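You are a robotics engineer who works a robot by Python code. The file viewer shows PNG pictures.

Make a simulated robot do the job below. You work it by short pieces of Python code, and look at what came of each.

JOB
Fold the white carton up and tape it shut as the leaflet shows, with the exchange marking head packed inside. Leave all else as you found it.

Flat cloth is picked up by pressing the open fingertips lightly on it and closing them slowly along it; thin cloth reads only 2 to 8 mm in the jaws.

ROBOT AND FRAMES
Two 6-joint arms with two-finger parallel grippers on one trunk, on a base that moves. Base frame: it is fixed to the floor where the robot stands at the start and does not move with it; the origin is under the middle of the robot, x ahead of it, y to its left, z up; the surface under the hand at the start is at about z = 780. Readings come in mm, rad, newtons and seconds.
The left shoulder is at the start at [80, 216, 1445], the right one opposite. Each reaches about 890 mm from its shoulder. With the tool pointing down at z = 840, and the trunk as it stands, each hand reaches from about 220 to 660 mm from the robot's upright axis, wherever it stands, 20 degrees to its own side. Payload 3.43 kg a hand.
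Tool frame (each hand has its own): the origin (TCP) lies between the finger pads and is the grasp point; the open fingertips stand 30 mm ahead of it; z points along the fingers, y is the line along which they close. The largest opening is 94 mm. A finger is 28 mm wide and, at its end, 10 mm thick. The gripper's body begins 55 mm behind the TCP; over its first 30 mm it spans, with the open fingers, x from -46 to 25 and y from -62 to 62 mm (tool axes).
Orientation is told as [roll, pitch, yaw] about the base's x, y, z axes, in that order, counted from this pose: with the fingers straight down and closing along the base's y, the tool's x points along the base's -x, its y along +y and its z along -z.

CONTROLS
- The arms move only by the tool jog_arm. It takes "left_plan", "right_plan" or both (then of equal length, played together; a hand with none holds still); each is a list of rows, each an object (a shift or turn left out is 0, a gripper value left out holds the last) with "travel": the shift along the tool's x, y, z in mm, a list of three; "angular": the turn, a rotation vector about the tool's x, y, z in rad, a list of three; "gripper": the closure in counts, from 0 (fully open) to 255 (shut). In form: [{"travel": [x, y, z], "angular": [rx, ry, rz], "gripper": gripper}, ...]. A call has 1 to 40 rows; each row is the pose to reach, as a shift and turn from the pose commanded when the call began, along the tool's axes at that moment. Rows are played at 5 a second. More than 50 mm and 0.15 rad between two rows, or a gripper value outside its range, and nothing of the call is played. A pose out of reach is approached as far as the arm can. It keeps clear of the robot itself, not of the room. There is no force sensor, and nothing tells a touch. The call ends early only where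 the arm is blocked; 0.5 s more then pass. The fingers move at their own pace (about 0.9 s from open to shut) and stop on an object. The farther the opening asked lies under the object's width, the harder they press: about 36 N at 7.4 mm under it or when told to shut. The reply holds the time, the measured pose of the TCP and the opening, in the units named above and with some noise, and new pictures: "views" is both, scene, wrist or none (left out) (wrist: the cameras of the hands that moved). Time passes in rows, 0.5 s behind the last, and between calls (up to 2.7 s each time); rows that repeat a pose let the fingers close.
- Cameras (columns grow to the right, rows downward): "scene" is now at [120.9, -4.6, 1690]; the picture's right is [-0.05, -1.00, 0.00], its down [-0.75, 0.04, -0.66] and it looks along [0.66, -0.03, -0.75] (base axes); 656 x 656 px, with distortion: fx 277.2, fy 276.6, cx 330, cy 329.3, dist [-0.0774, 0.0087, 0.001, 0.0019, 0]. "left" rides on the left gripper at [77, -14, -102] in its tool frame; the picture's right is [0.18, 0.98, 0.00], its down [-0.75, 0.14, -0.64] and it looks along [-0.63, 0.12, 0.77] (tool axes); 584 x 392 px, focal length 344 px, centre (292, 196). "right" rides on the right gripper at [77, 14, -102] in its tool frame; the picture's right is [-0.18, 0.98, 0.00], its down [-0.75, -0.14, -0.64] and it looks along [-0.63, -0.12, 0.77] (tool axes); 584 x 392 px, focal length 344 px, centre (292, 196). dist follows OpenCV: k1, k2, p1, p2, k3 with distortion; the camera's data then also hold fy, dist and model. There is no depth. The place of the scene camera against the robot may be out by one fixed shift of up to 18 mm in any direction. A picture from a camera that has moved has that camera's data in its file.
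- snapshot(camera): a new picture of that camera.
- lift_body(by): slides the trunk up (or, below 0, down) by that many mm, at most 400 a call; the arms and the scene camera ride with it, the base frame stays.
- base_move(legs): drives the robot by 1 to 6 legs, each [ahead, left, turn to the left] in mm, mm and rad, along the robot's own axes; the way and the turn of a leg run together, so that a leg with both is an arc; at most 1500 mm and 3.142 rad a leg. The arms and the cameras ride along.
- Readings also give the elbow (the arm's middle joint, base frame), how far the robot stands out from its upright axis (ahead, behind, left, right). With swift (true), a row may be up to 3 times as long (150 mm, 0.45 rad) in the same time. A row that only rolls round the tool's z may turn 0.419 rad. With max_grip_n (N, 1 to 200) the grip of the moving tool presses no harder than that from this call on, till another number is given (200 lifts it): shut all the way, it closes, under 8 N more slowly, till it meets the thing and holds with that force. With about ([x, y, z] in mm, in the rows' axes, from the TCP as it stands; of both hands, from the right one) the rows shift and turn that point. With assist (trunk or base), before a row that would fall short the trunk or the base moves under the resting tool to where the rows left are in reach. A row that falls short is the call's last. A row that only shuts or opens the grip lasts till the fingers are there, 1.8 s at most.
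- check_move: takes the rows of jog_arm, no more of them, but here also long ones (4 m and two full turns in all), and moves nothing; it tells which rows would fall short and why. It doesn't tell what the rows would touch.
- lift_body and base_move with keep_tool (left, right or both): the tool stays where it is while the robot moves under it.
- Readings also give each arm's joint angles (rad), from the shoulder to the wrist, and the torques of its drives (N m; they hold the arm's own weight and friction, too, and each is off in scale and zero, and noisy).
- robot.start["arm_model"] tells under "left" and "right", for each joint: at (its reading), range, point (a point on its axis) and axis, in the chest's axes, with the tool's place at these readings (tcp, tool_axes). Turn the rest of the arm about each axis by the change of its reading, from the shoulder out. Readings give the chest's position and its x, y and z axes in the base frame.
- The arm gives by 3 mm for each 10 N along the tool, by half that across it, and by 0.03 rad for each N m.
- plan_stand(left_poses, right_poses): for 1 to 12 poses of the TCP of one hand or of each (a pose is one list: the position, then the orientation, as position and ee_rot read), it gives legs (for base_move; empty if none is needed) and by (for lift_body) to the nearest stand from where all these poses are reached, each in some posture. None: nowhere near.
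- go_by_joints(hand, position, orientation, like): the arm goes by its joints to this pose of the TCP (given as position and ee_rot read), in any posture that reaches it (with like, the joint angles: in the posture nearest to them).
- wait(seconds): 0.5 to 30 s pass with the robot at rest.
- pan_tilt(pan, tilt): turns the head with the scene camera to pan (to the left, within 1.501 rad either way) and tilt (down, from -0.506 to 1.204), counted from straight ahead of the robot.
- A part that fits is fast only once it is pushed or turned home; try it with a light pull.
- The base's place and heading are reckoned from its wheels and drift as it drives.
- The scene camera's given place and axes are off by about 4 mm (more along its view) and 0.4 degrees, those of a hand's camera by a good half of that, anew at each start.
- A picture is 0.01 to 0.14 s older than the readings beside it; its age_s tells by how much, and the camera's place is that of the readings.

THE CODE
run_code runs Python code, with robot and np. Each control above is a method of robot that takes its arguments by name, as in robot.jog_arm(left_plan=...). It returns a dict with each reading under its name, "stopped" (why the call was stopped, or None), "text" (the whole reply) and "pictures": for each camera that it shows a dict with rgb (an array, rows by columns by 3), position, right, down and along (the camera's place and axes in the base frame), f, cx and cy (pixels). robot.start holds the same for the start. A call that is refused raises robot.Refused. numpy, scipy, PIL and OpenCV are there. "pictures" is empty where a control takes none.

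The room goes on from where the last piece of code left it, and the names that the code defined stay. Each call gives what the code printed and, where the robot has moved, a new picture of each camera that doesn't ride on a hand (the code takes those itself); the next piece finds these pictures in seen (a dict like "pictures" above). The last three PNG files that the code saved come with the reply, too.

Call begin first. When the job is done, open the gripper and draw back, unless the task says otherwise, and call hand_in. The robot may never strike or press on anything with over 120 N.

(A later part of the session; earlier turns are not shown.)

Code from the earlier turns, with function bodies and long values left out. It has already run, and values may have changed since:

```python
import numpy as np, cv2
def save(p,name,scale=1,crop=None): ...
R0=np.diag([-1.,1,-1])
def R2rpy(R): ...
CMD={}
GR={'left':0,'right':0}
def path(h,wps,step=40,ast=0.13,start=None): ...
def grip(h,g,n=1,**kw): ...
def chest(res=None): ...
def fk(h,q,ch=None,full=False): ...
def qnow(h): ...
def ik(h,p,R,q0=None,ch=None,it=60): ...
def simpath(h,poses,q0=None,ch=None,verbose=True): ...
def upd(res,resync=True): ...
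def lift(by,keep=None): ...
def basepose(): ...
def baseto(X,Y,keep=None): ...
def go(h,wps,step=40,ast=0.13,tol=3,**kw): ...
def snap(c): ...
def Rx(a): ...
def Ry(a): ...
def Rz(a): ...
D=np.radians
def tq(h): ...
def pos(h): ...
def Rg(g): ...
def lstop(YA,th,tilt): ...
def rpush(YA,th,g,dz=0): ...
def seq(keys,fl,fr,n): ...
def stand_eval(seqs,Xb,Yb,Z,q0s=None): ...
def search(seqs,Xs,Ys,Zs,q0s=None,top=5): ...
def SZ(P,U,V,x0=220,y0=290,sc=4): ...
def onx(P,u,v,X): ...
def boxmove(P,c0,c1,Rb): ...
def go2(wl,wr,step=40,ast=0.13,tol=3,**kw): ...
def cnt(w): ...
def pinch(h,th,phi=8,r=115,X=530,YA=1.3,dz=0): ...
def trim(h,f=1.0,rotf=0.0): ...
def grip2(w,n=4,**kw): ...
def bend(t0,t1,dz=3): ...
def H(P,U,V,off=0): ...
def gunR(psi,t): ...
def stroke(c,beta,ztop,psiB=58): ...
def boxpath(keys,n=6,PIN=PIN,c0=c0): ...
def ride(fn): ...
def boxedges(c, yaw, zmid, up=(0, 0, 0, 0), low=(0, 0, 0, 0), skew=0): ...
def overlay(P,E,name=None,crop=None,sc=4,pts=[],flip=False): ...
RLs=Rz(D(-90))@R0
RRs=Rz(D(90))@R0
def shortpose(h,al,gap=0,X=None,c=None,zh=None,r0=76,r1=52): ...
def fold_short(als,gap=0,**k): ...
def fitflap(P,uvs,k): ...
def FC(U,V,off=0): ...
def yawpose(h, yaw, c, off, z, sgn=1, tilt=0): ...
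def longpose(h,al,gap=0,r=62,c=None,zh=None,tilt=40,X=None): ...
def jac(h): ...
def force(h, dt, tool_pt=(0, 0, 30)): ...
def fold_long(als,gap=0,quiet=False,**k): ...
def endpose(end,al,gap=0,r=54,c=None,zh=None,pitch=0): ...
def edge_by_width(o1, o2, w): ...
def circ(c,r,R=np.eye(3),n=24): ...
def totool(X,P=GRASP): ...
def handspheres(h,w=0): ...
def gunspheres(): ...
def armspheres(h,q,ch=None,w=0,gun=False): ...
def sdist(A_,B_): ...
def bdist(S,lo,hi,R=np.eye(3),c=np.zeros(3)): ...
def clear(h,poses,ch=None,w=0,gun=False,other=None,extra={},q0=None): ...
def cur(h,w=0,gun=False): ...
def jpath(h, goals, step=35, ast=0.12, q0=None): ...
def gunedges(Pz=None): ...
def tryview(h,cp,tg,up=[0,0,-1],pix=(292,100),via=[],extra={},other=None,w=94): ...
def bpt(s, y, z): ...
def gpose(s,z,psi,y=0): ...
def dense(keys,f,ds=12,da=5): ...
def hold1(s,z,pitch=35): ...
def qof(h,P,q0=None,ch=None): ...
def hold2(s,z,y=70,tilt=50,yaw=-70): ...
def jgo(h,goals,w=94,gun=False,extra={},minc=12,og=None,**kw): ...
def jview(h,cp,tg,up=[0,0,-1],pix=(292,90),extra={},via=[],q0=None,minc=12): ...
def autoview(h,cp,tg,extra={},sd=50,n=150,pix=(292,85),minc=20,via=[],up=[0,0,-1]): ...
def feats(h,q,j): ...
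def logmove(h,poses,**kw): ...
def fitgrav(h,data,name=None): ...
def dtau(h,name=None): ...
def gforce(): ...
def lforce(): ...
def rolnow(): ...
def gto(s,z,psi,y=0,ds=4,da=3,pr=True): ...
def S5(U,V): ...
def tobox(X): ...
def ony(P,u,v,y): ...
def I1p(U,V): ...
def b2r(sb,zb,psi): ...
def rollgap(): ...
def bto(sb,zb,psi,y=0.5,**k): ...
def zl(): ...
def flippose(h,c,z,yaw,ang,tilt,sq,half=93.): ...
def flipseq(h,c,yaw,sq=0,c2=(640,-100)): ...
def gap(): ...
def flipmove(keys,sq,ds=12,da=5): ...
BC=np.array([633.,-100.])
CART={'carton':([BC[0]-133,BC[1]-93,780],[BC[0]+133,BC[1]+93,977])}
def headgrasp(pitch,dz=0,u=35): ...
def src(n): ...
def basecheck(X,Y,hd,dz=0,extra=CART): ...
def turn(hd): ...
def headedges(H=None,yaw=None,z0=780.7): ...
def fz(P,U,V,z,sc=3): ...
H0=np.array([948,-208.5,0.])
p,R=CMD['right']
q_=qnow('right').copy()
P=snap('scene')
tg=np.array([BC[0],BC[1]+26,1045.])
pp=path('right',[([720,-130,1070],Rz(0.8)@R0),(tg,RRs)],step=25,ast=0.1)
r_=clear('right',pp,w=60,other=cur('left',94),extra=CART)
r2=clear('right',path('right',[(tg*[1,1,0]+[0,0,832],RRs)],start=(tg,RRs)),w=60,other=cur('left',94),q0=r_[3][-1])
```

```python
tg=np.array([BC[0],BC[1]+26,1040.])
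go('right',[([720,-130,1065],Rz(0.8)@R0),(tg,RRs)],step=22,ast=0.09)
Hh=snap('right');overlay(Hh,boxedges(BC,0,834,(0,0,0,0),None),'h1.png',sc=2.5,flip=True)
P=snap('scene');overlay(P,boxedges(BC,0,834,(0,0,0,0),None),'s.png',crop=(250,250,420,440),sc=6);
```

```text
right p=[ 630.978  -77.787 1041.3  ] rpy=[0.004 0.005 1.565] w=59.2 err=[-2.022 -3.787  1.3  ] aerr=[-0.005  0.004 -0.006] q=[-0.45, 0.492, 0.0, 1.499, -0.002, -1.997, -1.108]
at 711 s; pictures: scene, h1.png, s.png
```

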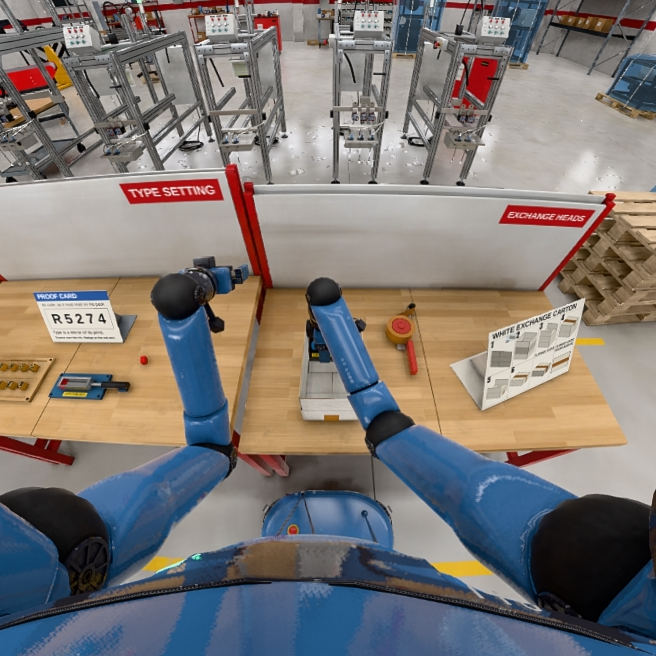

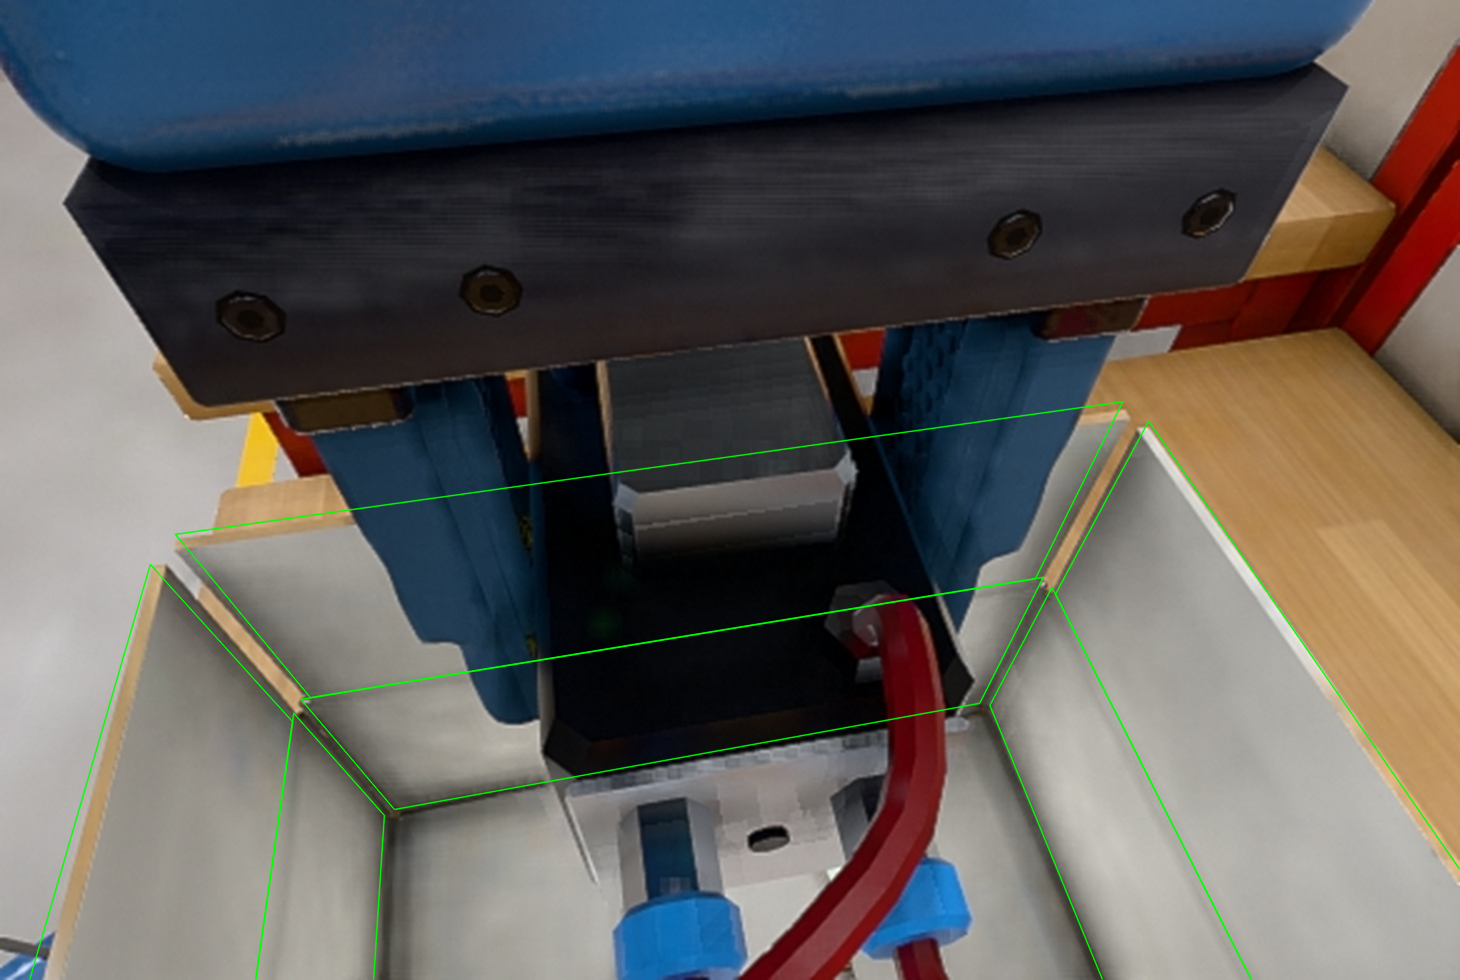

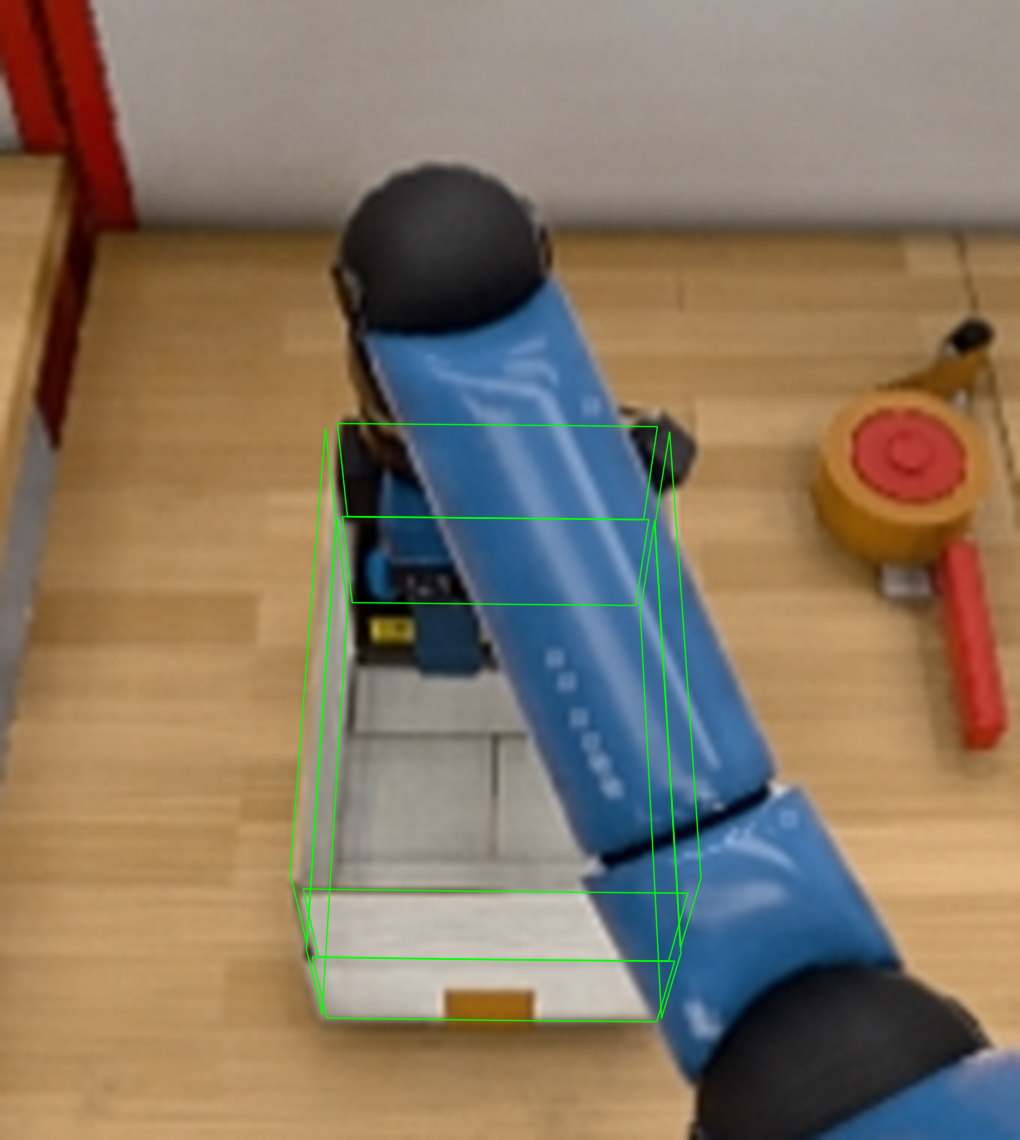

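```python
T=lambda z:(np.array([BC[0]+0.5,BC[1]+27,z]),RRs)
go('right',[T(960)],step=15)
Hh=snap('right');i1=overlay(Hh,boxedges(BC,0,834,(0,0,0,0),None),sc=1.5,flip=True)
go('right',[T(870)],step=12)
Hh=snap('right');i2=overlay(Hh,boxedges(BC,0,834,(0,0,0,0),None),sc=1.5,flip=True)
save(np.hstack([i1,i2]),'h1.png')
P=snap('scene');overlay(P,boxedges(BC,0,834,(0,0,0,0),None),'s.png',crop=(250,280,420,440),sc=6);
```

```text
right p=[631.86  -80.126 958.6  ] rpy=[0.003 0.    1.565] w=59.2 err=[-1.64  -7.126 -1.4  ] aerr=[ 0.     0.003 -0.006] q=[-0.445, 0.442, 0.0, 1.318, 0.002, -1.765, -1.11]
 right p=[632.52  -80.006 871.4  ] rpy=[0.003 0.    1.565] w=59.2 err=[-0.98  -7.006  1.4  ] aerr=[ 0.     0.003 -0.006] q=[-0.445, 0.466, 0.0, 1.0, 0.002, -1.468, -1.112]
at 715 s; pictures: scene, h1.png, s.png
```

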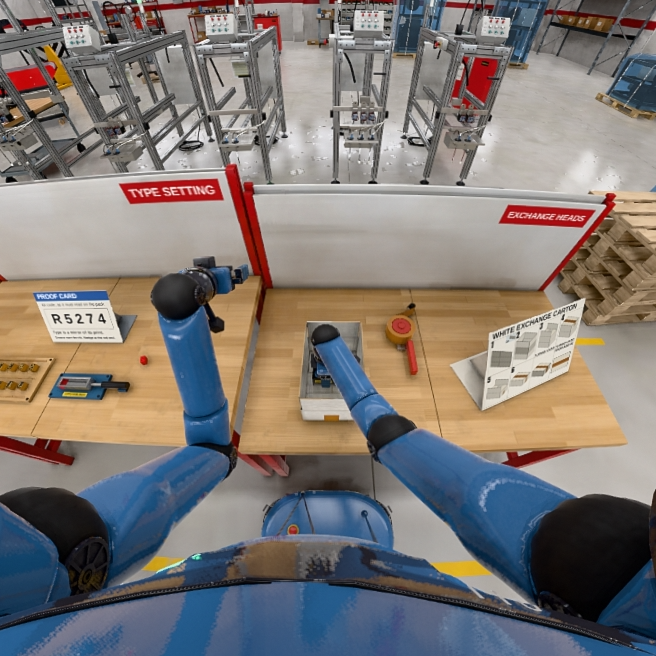

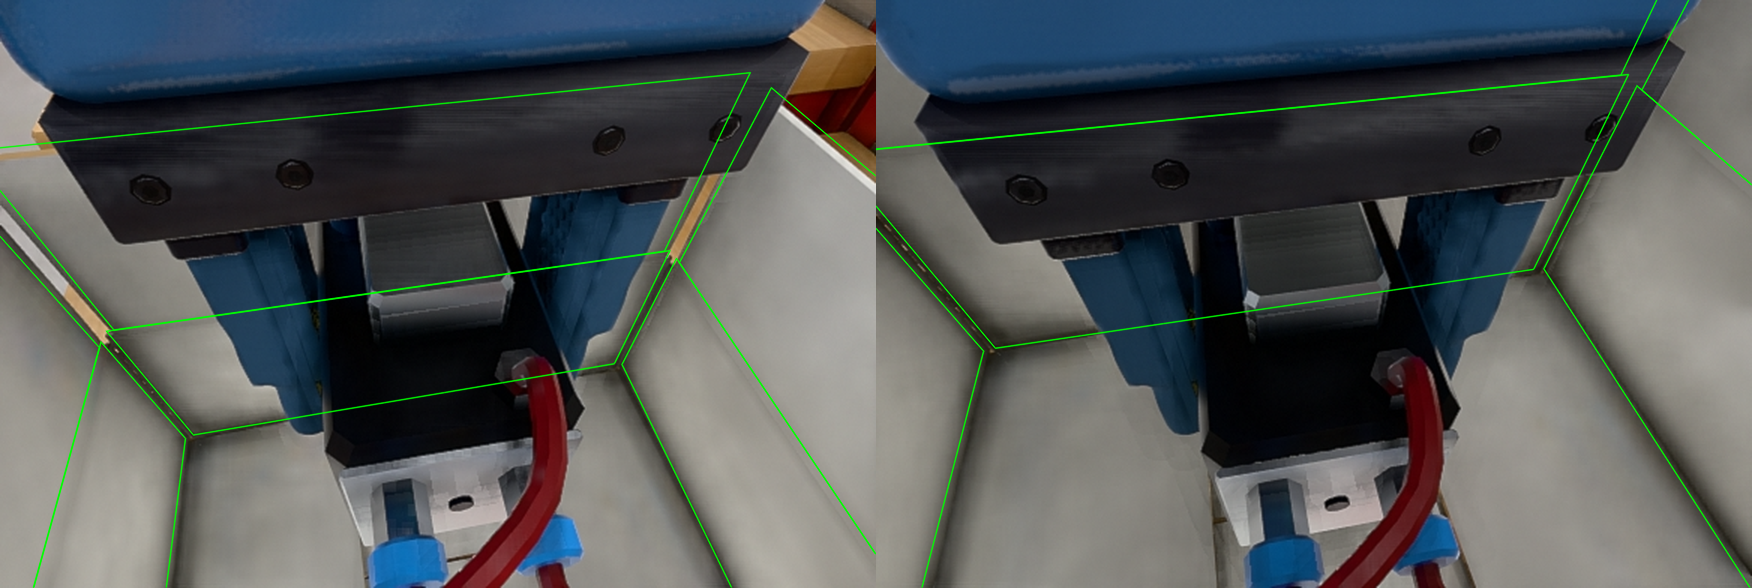

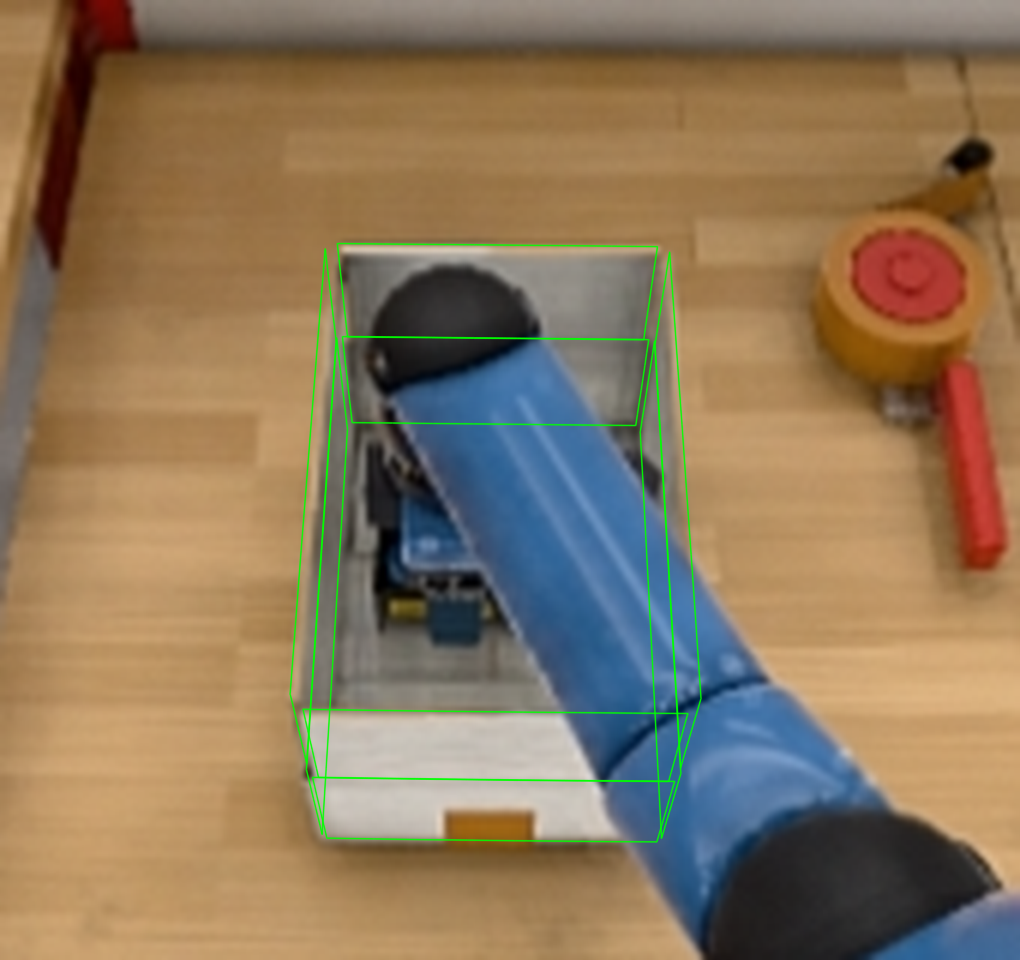

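```python
trim('right')
T=lambda z:(np.array([BC[0],BC[1]+23,z]),RRs)
go('right',[T(840)],step=6);tR0=tq('right')
for z in (837,835,833.5,832,831,830,829):
    go('right',[T(z)],step=2,quiet=True);f=force('right',tq('right')-tR0);print(z,np.round(pos('right'),1),np.round(f,1))
    if f[2]<-3.5: break
Hh=snap('right');overlay(Hh,boxedges(BC,0,834,(0,0,0,0),None),'h1.png',sc=2,flip=True);
```

```text
right p=[633.094 -77.673 839.   ] rpy=[0.003 0.    1.565] w=59.2 err=[ 0.094 -0.673 -1.   ] aerr=[ 0.     0.003 -0.006] q=[-0.45, 0.51, 0.0, 0.826, 0.002, -1.339, -1.108]
837 [631.3 -78.3 836.1] [0.2 0.2 0.3]
835 [633.4 -76.7 834.8] [-0.1 -0.2  0.5]
833.5 [633.3 -76.7 834.5] [ 0.2  0.2 -2.3]
832 [632.4 -76.9 834. ] [ 1.   0.6 -6.9]
at 719 s; pictures: scene, h1.png
```

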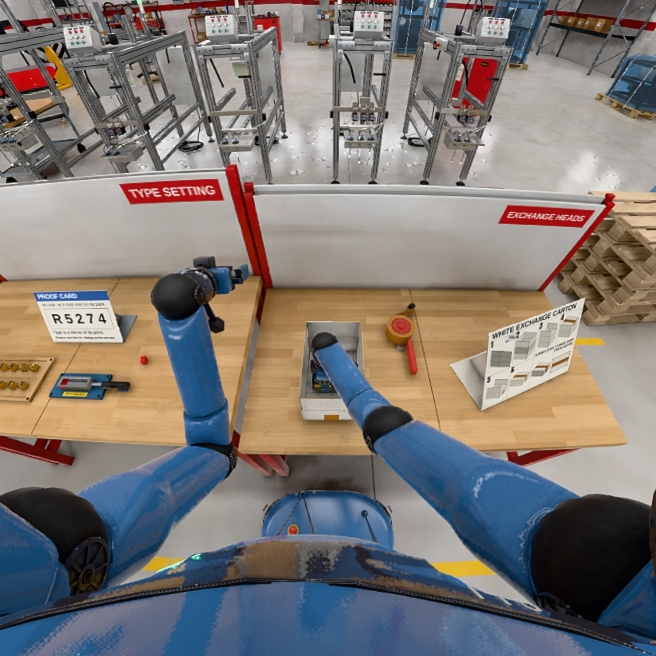

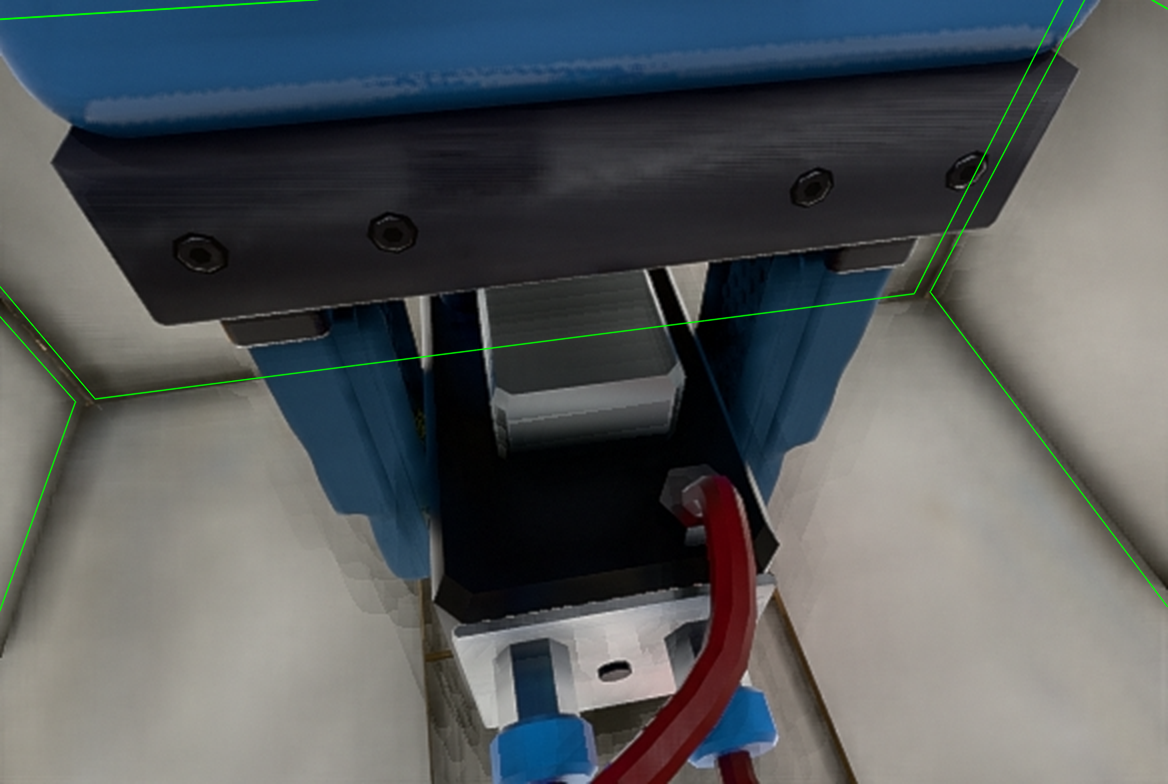

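```python
go('right',[T(833)],step=2,quiet=True)
grip('right',cnt(64),3);i1=np.rot90(snap('right')['rgb'],2)
grip('right',cnt(78),3);i2=np.rot90(snap('right')['rgb'],2)
go('right',[T(900)],step=12);i3=np.rot90(snap('right')['rgb'],2)
go('right',[T(1030)],step=25);Hh=snap('right');i4=np.rot90(Hh['rgb'],2)
save(np.vstack([np.hstack([i1,i2]),np.hstack([i3,i4])]),'h1.png',1.5)
```

```text
right p=[631.622 -78.078 832.7  ] rpy=[-0.003  0.002  1.573] w=64.5 err=[-1.378 -1.078 -0.3  ] aerr=[-0.002 -0.003  0.002] q=[-0.452, 0.517, 0.0, 0.791, -0.003, -1.306, -1.112]
 right p=[631.35  -77.583 831.   ] rpy=[-0.003  0.002  1.573] w=78.3 err=[-1.65  -0.583 -2.   ] aerr=[-0.002 -0.003  0.002] q=[-0.452, 0.515, 0.0, 0.792, -0.003, -1.306, -1.11]
 right p=[631.285 -76.731 898.   ] rpy=[-0.003  0.002  1.573] w=78.3 err=[-1.715  0.269 -2.   ] aerr=[-0.002 -0.003  0.002] q=[-0.452, 0.45, 0.0, 1.117, -0.003, -1.564, -1.112]
 right p=[ 631.694  -77.474 1029.6  ] rpy=[-0.003  0.002  1.573] w=78.3 err=[-1.306 -0.474 -0.4  ] aerr=[-0.002 -0.003  0.002] q=[-0.452, 0.48, 0.0, 1.48, -0.003, -1.958, -1.112]
at 725 s; pictures: scene, h1.png
```

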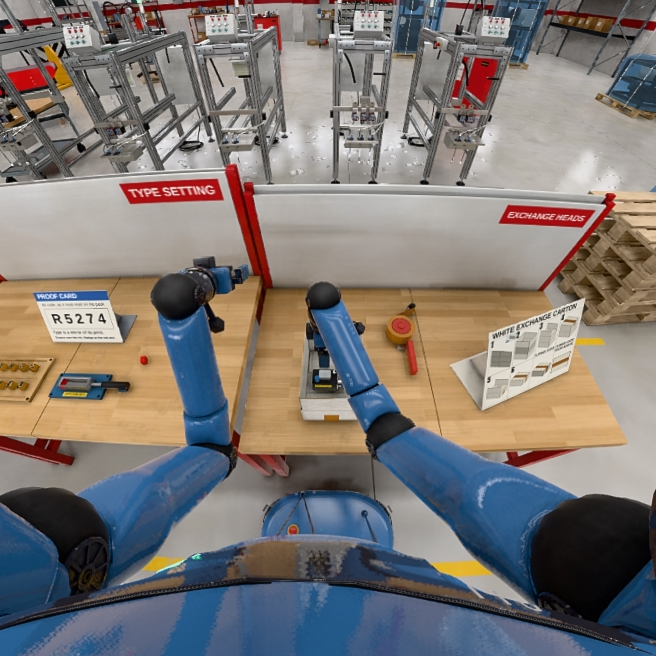

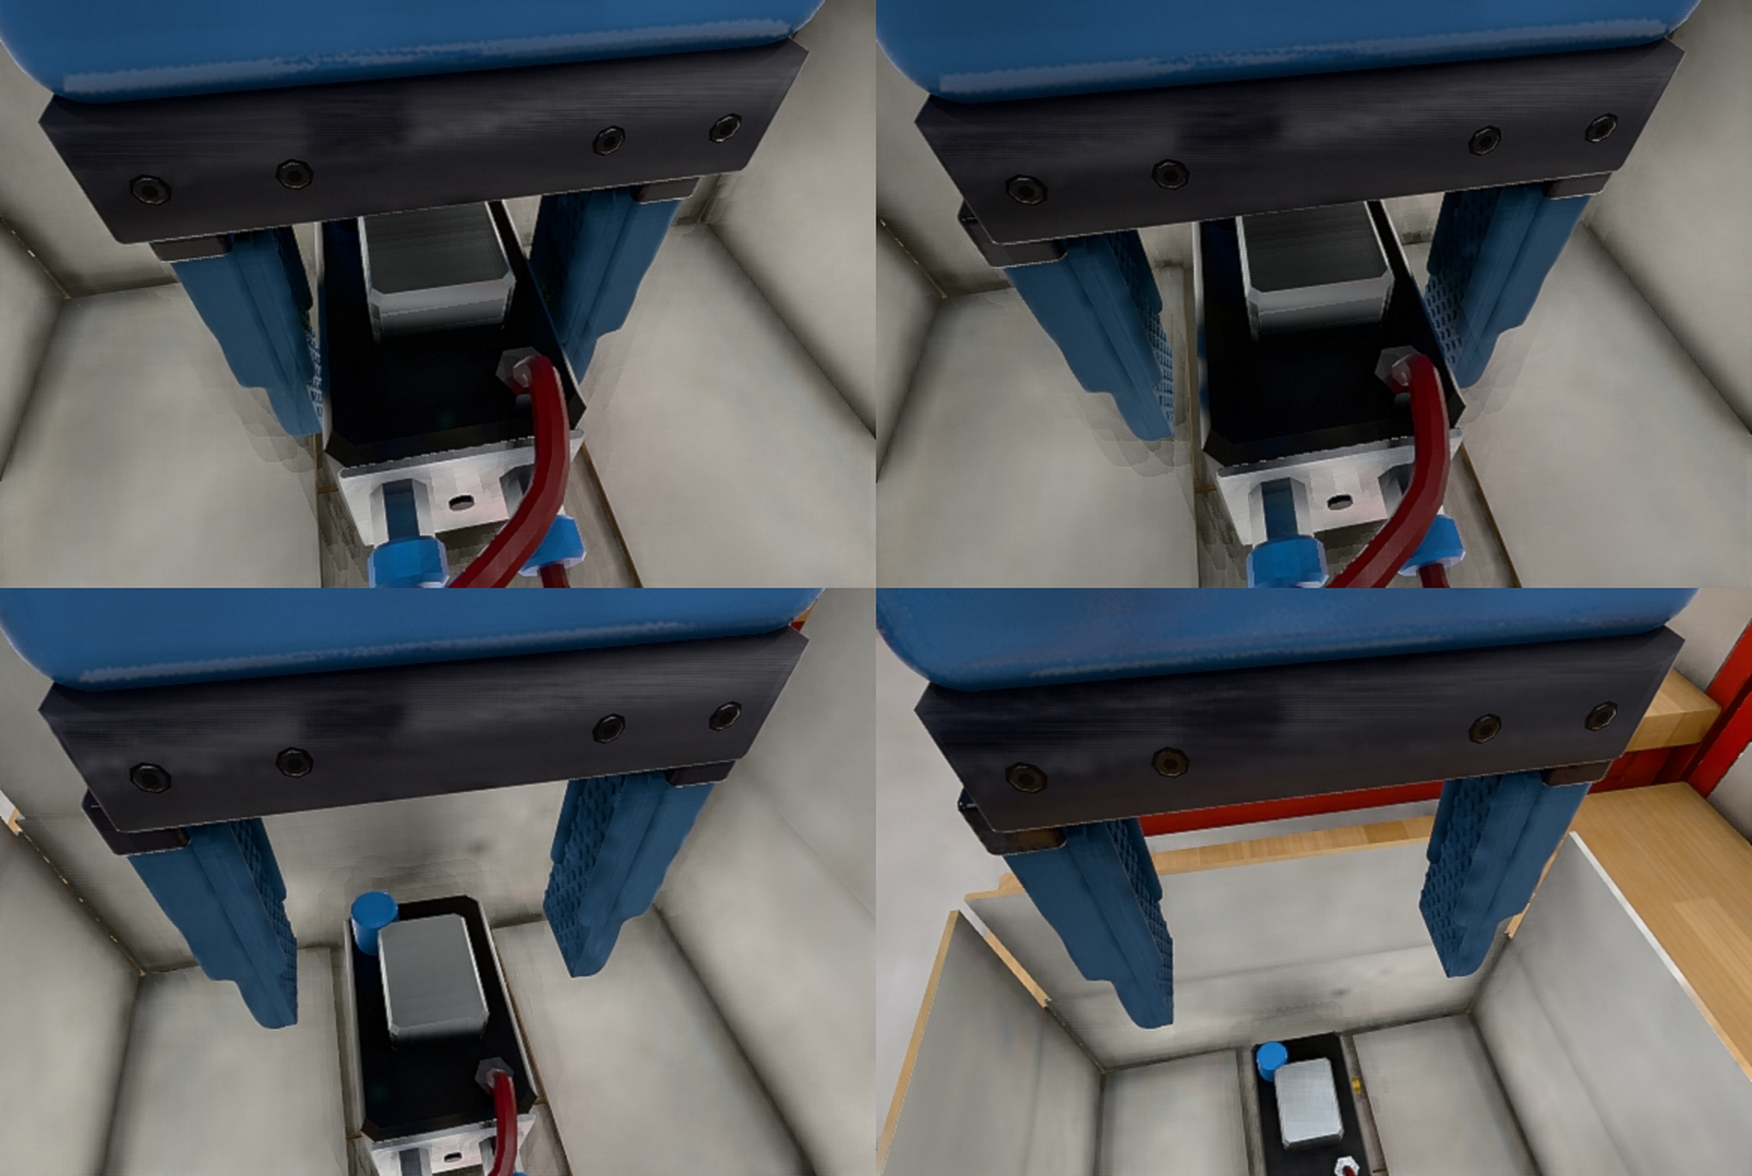

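```python
ZH=881.5;ZL=884.5
def sflap(end,al,R,r=70,gap=0,y=0):
    inn=np.array([-end,0,0.]);Z=np.array([0,0,1.]);a=D(al)
    hinge=np.array([BC[0]+end*130,BC[1]+y,ZH]);d=inn*np.sin(a)+Z*np.cos(a);m=-inn*np.cos(a)+Z*np.sin(a)
    C=np.array([[x,yy,30.] for x in (-14,14) for yy in (-10,10)])@R.T;k=C@m
    w=np.exp(-(k-k.min())/1.0);c=(C*w[:,None]).sum(0)/w.sum();c=c-m*(c@m-k.min());c[1]=(R@[0,0,30])[1]
    return (hinge+d*r+m*(3+gap)-c,R)
RA=Rx(-D(22))@RLs;RB=Rx(D(22))@RRs
als=list(range(0,71,5))
pl=[sflap(-1,0,RA,74,14)]+[sflap(-1,a,RA,74) for a in als];pr=[sflap(1,0,RB,74,14)]+[sflap(1,a,RB,74) for a in als]
for Xb_,Yb_,Z_ in ((97,-85,1452),(97,-100,1420),(110,-100,1420),(110,-120,1420)):
    ch_=(np.array([Xb_,Yb_,Z_*1.]),np.eye(3))
    ql=qof('left',pl[0],np.array([-0.3,0.2,1.7,0,-1.8,-1.2]),ch_);qr=qof('right',pr[0],np.array([-0.3,0.8,0.8,0,-1.6,-1.2]),ch_)
    a_=simpath('left',pl,ql,ch_,False);b_=simpath('right',pr,qr,ch_,False)
    LF={'lf':([500,-10,780],[766,-7,977]),'rf':([500,-193,780],[766,-190,977])}
    print(Xb_,Yb_,Z_,np.round(a_[:3],2),np.round(b_[:3],2),'between',min(round(sdist(armspheres('left',x,ch_),armspheres('right',y,ch_))) for x,y in zip(a_[3],b_[3])),
      'flaps',min(round(bdist(armspheres(h,x,ch_),*b)) for h,rr in (('left',a_),('right',b_)) for x in rr[3] for b in LF.values()),np.round(ql,2),np.round(qr,2))
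```

```text
97 -85 1452 [0.   0.22 0.04] [0.04 0.29 0.29] between 47 flaps 18 [-0.44 -0.04  1.99  0.35 -1.77 -1.02] [-0.18  1.    0.33  0.4  -1.27 -1.5 ]
97 -100 1420 [0.01 0.11 0.04] [0.01 0.38 0.17] between 47 flaps 18 [-0.4  -0.03  2.09  0.37 -1.88 -1.02] [-0.21  0.93  0.57  0.38 -1.43 -1.41]
110 -100 1420 [0.03 0.11 0.04] [0.04 0.35 0.13] between 47 flaps 18 [-0.42 -0.06  2.12  0.37 -1.88 -1.01] [-0.21  0.85  0.73  0.38 -1.5  -1.37]
110 -120 1420 [0.03 0.09 0.04] [0.   0.37 0.14] between 47 flaps 18 [-0.36 -0.08  2.14  0.38 -1.9  -1.06] [-0.24  0.87  0.68  0.37 -1.47 -1.35]
at 725 s; pictures: none, as the robot has not moved
```

```python
up_=lambda P,dz:(P[0]+[0,0,dz],P[1])
go('right',[([690,-130,1075],RB)]);grip('right',255,1)
if basecheck(107,-100,0.013,-32)>20:
    ride(lambda:baseto(107,-100));ride(lambda:lift(-32))
upd(robot.wait(seconds=1.0))
GR['left']=255;grip('left',255,1);trim('left');trim('right')
jgo('right',[up_(pr[0],50)],extra=CART,minc=15)
h_=up_(pl[0],45);jgo('left',[(h_[0],h_[1],np.array([-0.4,0,2.1,0.37,-1.9,-1.0]))],extra=CART,minc=15)
trim('left',0.7);trim('right',0.7)
go2([pl[0]],[pr[0]],step=12)
t0={h:tq(h) for h in ('left','right')}
P=snap('scene');overlay(P,boxedges(BC,0,834,(0,0,0,0),None),'s.png',crop=(230,250,430,440),sc=6);
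```

```text
right p=[ 690.864 -131.131 1073.3  ] rpy=[ 0.001 -0.383  1.571] w=78.3 err=[ 0.864 -1.131 -1.7  ] aerr=[-0.001  0.001  0.001] q=[-0.175, 0.546, 0.0, 1.463, 0.401, -1.911, -1.234]
 right p=[ 691.1   -130.679 1073.8  ] rpy=[ 0.001 -0.383  1.571] w=0.0 err=[ 1.1   -0.679 -1.2  ] aerr=[-0.001  0.001  0.001] q=[-0.176, 0.548, 0.0, 1.463, 0.401, -1.913, -1.234]
{'r-carton': 34}
chest [ 109.001 -101.473 1452.4  ] heading 0.007000000000000006
chest [ 107.211  -99.391 1421.9  ] heading 0.007000000000000006
chest [ 107.731  -99.75  1422.1  ] heading 0.007000000000000006
 left p=[ 694.328  146.859 1228.6  ] rpy=[-0.005 -0.994  0.065] w=0.0 err=[-0.183 -0.988 -1.6  ] aerr=[-0.     0.004  0.001] q=[0.052, 0.304, 0.0, 2.3, 0.003, -1.607, 0.002]
 right p=[ 791.914 -112.403 1034.5  ] rpy=[ 0.001 -0.383  1.571] w=0.0 err=[ 1.914 -1.165  1.184] aerr=[-0.001  0.001  0.001] q=[-0.195, 0.852, 0.0, 0.878, 0.377, -1.644, -1.325]
 left p=[ 475.239  -89.047 1027.2  ] rpy=[ 0.006 -0.385 -1.571] w=0.0 err=[-0.761 -0.285 -1.116] aerr=[-0.001 -0.006  0.002] q=[-0.428, 0.003, 0.0, 2.199, 0.386, -2.004, -0.951]
 left p=[475.85  -87.662 984.3  ] rpy=[ 0.006 -0.387 -1.569] w=0.0 err=[-0.15   1.1    0.984] aerr=[-0.003 -0.006  0.004] q=[-0.422, -0.049, 0.0, 2.108, 0.367, -1.871, -1.012]
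 right p=[ 787.837 -111.738  983.3  ] rpy=[ 0.001 -0.383  1.571] w=0.0 err=[-2.163 -0.5   -0.016] aerr=[-0.001  0.001  0.001] q=[-0.199, 0.848, 0.0, 0.726, 0.377, -1.499, -1.379]
at 742 s; pictures: scene, s.png
```

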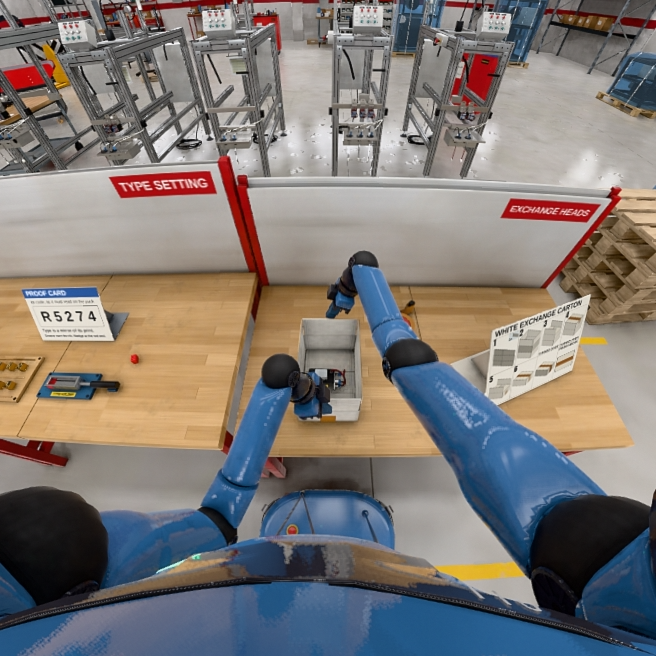

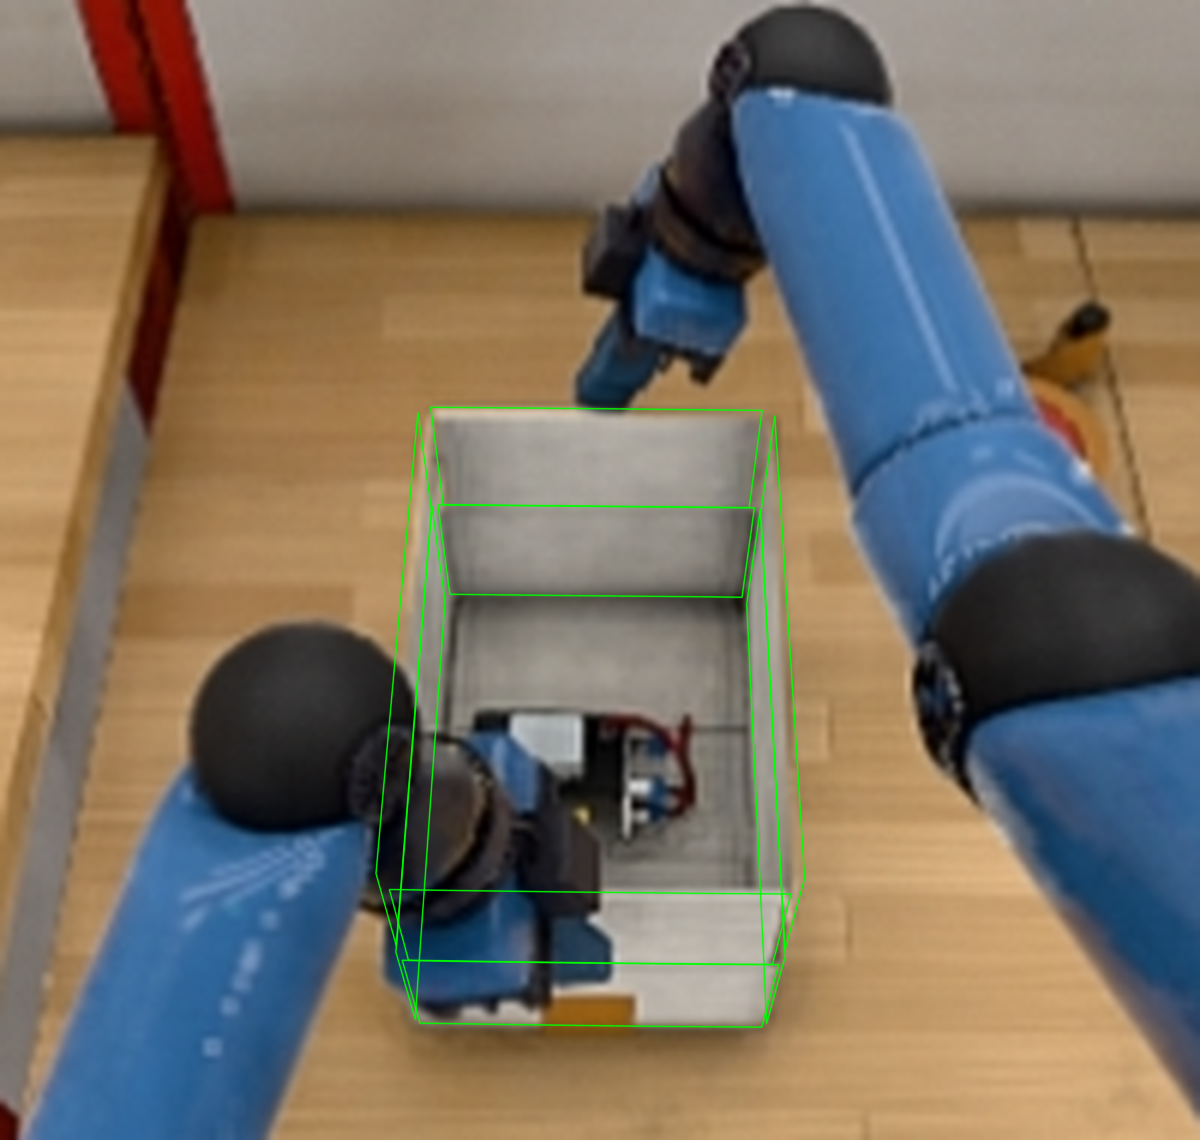

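```python
def both(al,gap=0,r=74):
    go2([sflap(-1,al,RA,r,gap)],[sflap(1,al,RB,r,gap)],step=6,quiet=True)
    f={h:force(h,tq(h)-t0[h]) for h in t0};print(al,np.round(f['left'],1),np.round(f['right'],1));return max(np.linalg.norm(v) for v in f.values())
for al in (0,5,10,15,22,30):
    if both(al)>6: break
P=snap('scene');overlay(P,boxedges(BC,0,834,(al,al,0,0),None),'s.png',crop=(230,250,430,440),sc=6);
```

```text
0 [0.3 0.2 0.7] [-1.2  0.9 -1.4]
5 [0.7 0.9 3.5] [-1.9  1.1  0.1]
10 [1.8 1.3 4.5] [-3.2  1.1  0. ]
15 [3.3 0.5 4.6] [-4.5  0.6  0.8]
22 [ 4.7 -0.3  3.5] [-4.9  1.9 -1. ]
30 [5.5 0.2 5. ] [-5.3  1.7 -0.9]
at 747 s; pictures: scene, s.png
```

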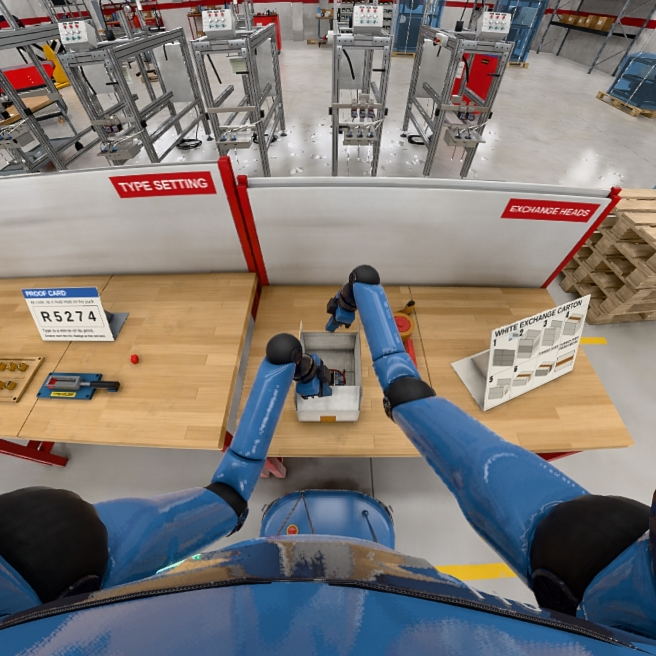

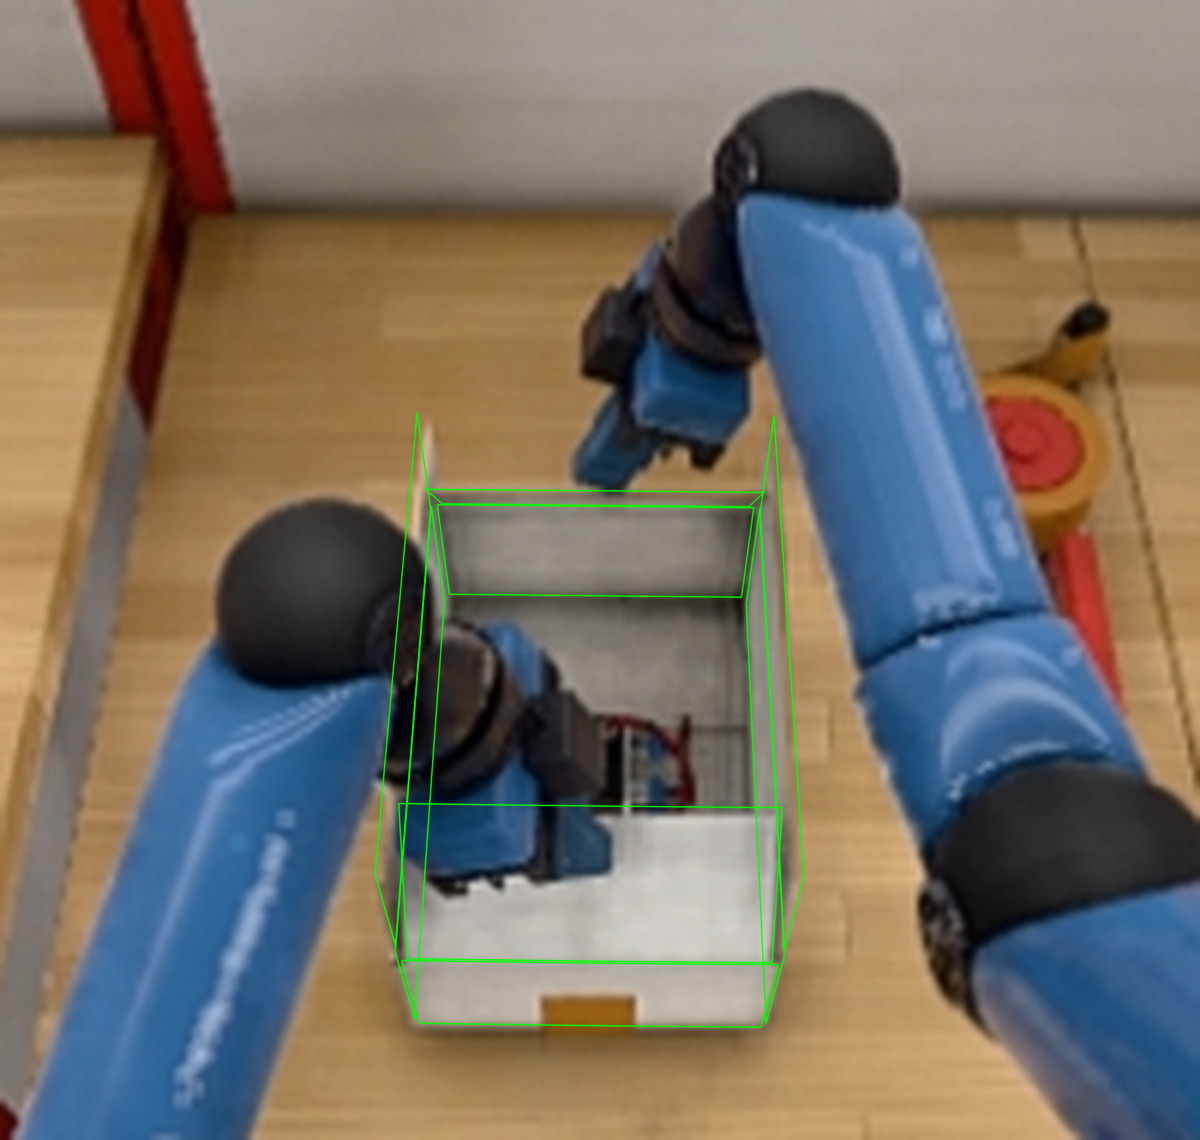

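```python
for al in (38,46,54,62,70): both(al)
P=snap('scene');i1=overlay(P,boxedges(BC,0,834,(al,al,0,0),None),crop=(250,270,410,440),sc=5)
go2([sflap(-1,a,RA,74,3) for a in (60,50,40,30,20)],[sflap(1,a,RB,74,3) for a in (60,50,40,30,20)],step=12,quiet=True)
go2([up_(CMD['left'],35)],[up_(CMD['right'],50)],step=15)
P=snap('scene');i2=overlay(P,boxedges(BC,0,834,(30,30,0,0),None),crop=(250,270,410,440),sc=5);save(np.hstack([i1,i2]),'s.png')
```

```text
38 [ 5.  -0.2  2.1] [-5.3  2.9 -2.4]
46 [ 3.9 -0.1  2.8] [-3.9  4.1 -4.7]
54 [2.8 0.7 1.4] [-4.   2.2 -4.1]
62 [ 2.5 -1.6  1.6] [-3.2  3.7 -5.4]
70 [ 1.  -1.4  1. ] [-3.2  3.  -5.5]
 left p=[ 511.962  -87.749 1021.7  ] rpy=[ 0.006 -0.386 -1.568] w=0.0 err=[-0.619  1.012  0.8  ] aerr=[-0.002 -0.006  0.005] q=[-0.38, 0.082, 0.0, 2.086, 0.391, -1.986, -1.004]
 right p=[ 751.84  -110.539 1036.   ] rpy=[ 0.001 -0.385  1.572] w=0.0 err=[-1.579  0.699  0.1  ] aerr=[0.001 0.001 0.002] q=[-0.213, 0.705, 0.0, 1.159, 0.382, -1.765, -1.258]
at 755 s; pictures: scene, s.png
```

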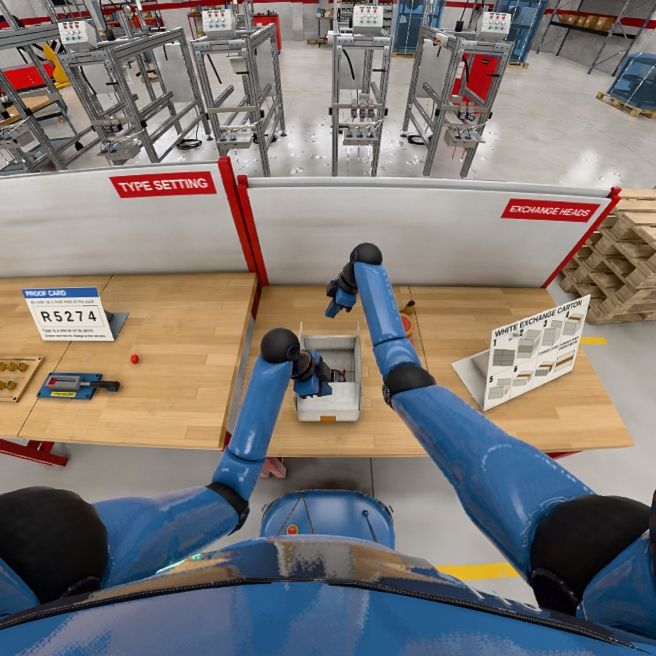

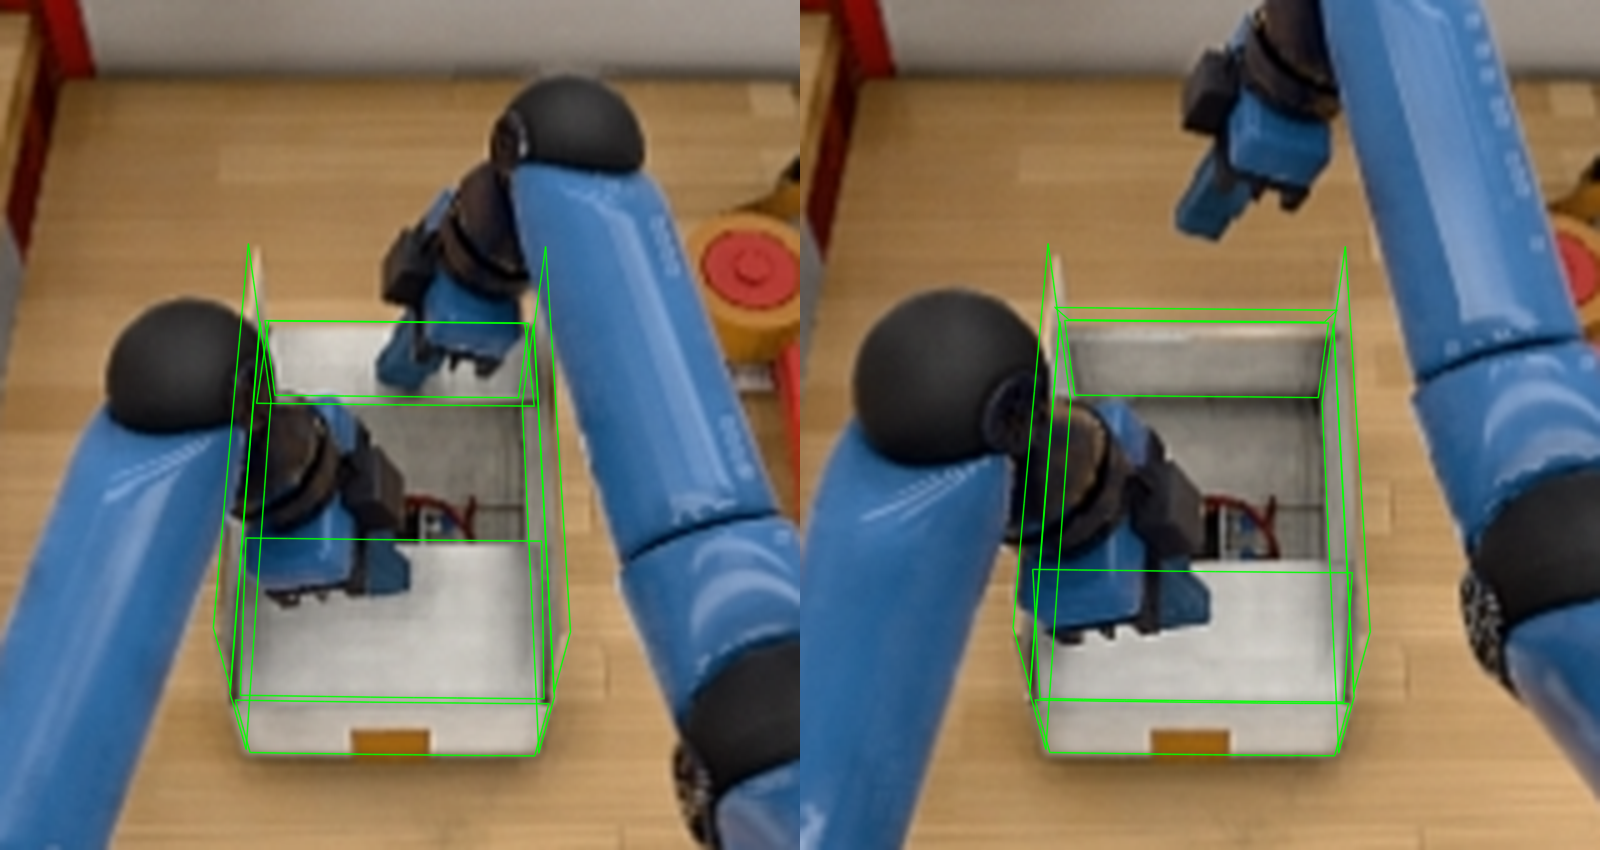

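```python
jgo('left',[(CMD['left'][0]+[0,60,10],Rx(-D(35))@RLs),np.array([0.15,0.15,2.0,0,-1.5,0])],extra=CART,minc=15)
def overfold(end,top=137):
    return [sflap(end,38,R0,70,12)]+[sflap(end,a,R0,r) for a,r in ((40,71),(48,72),(55,74),(63,76),(70,77),(77,79),(83,80))]+[endpose(end,a) for a in np.arange(92,top+0.1,5)]
pp=overfold(1);pn=overfold(-1)
q_=qof('right',up_(pp[0],45),np.array([-0.3,0.7,1.1,0,-1.8,-0.3]))
clear('right',[up_(pp[0],45)]+pp,q0=q_,extra=LF,other=cur('left'));clear('right',[up_(pn[0],45)]+pn,q0=q_,extra=LF,other=cur('left'));
```

```text
left p=[ 679.583  198.22  1052.3  ] rpy=[ 0.    -0.65   0.163] w=0.0 err=[0.579 1.575 2.232] aerr=[0.    0.    0.004] q=[0.155, 0.155, 0.0, 2.005, 0.0, -1.51, -0.002]
right n=19 worst=0.0 margin=0.21 jump=0.13 min|q5|=1.42 {'bench': (63, 18), 'lf': (28, 10), 'rf': (28, 10)}
right n=19 worst=88.6 margin=0.00 jump=0.94 min|q5|=1.70 {'bench': (63, 18), 'lf': (28, 10), 'rf': (28, 10)}
at 759 s; pictures: scene
```

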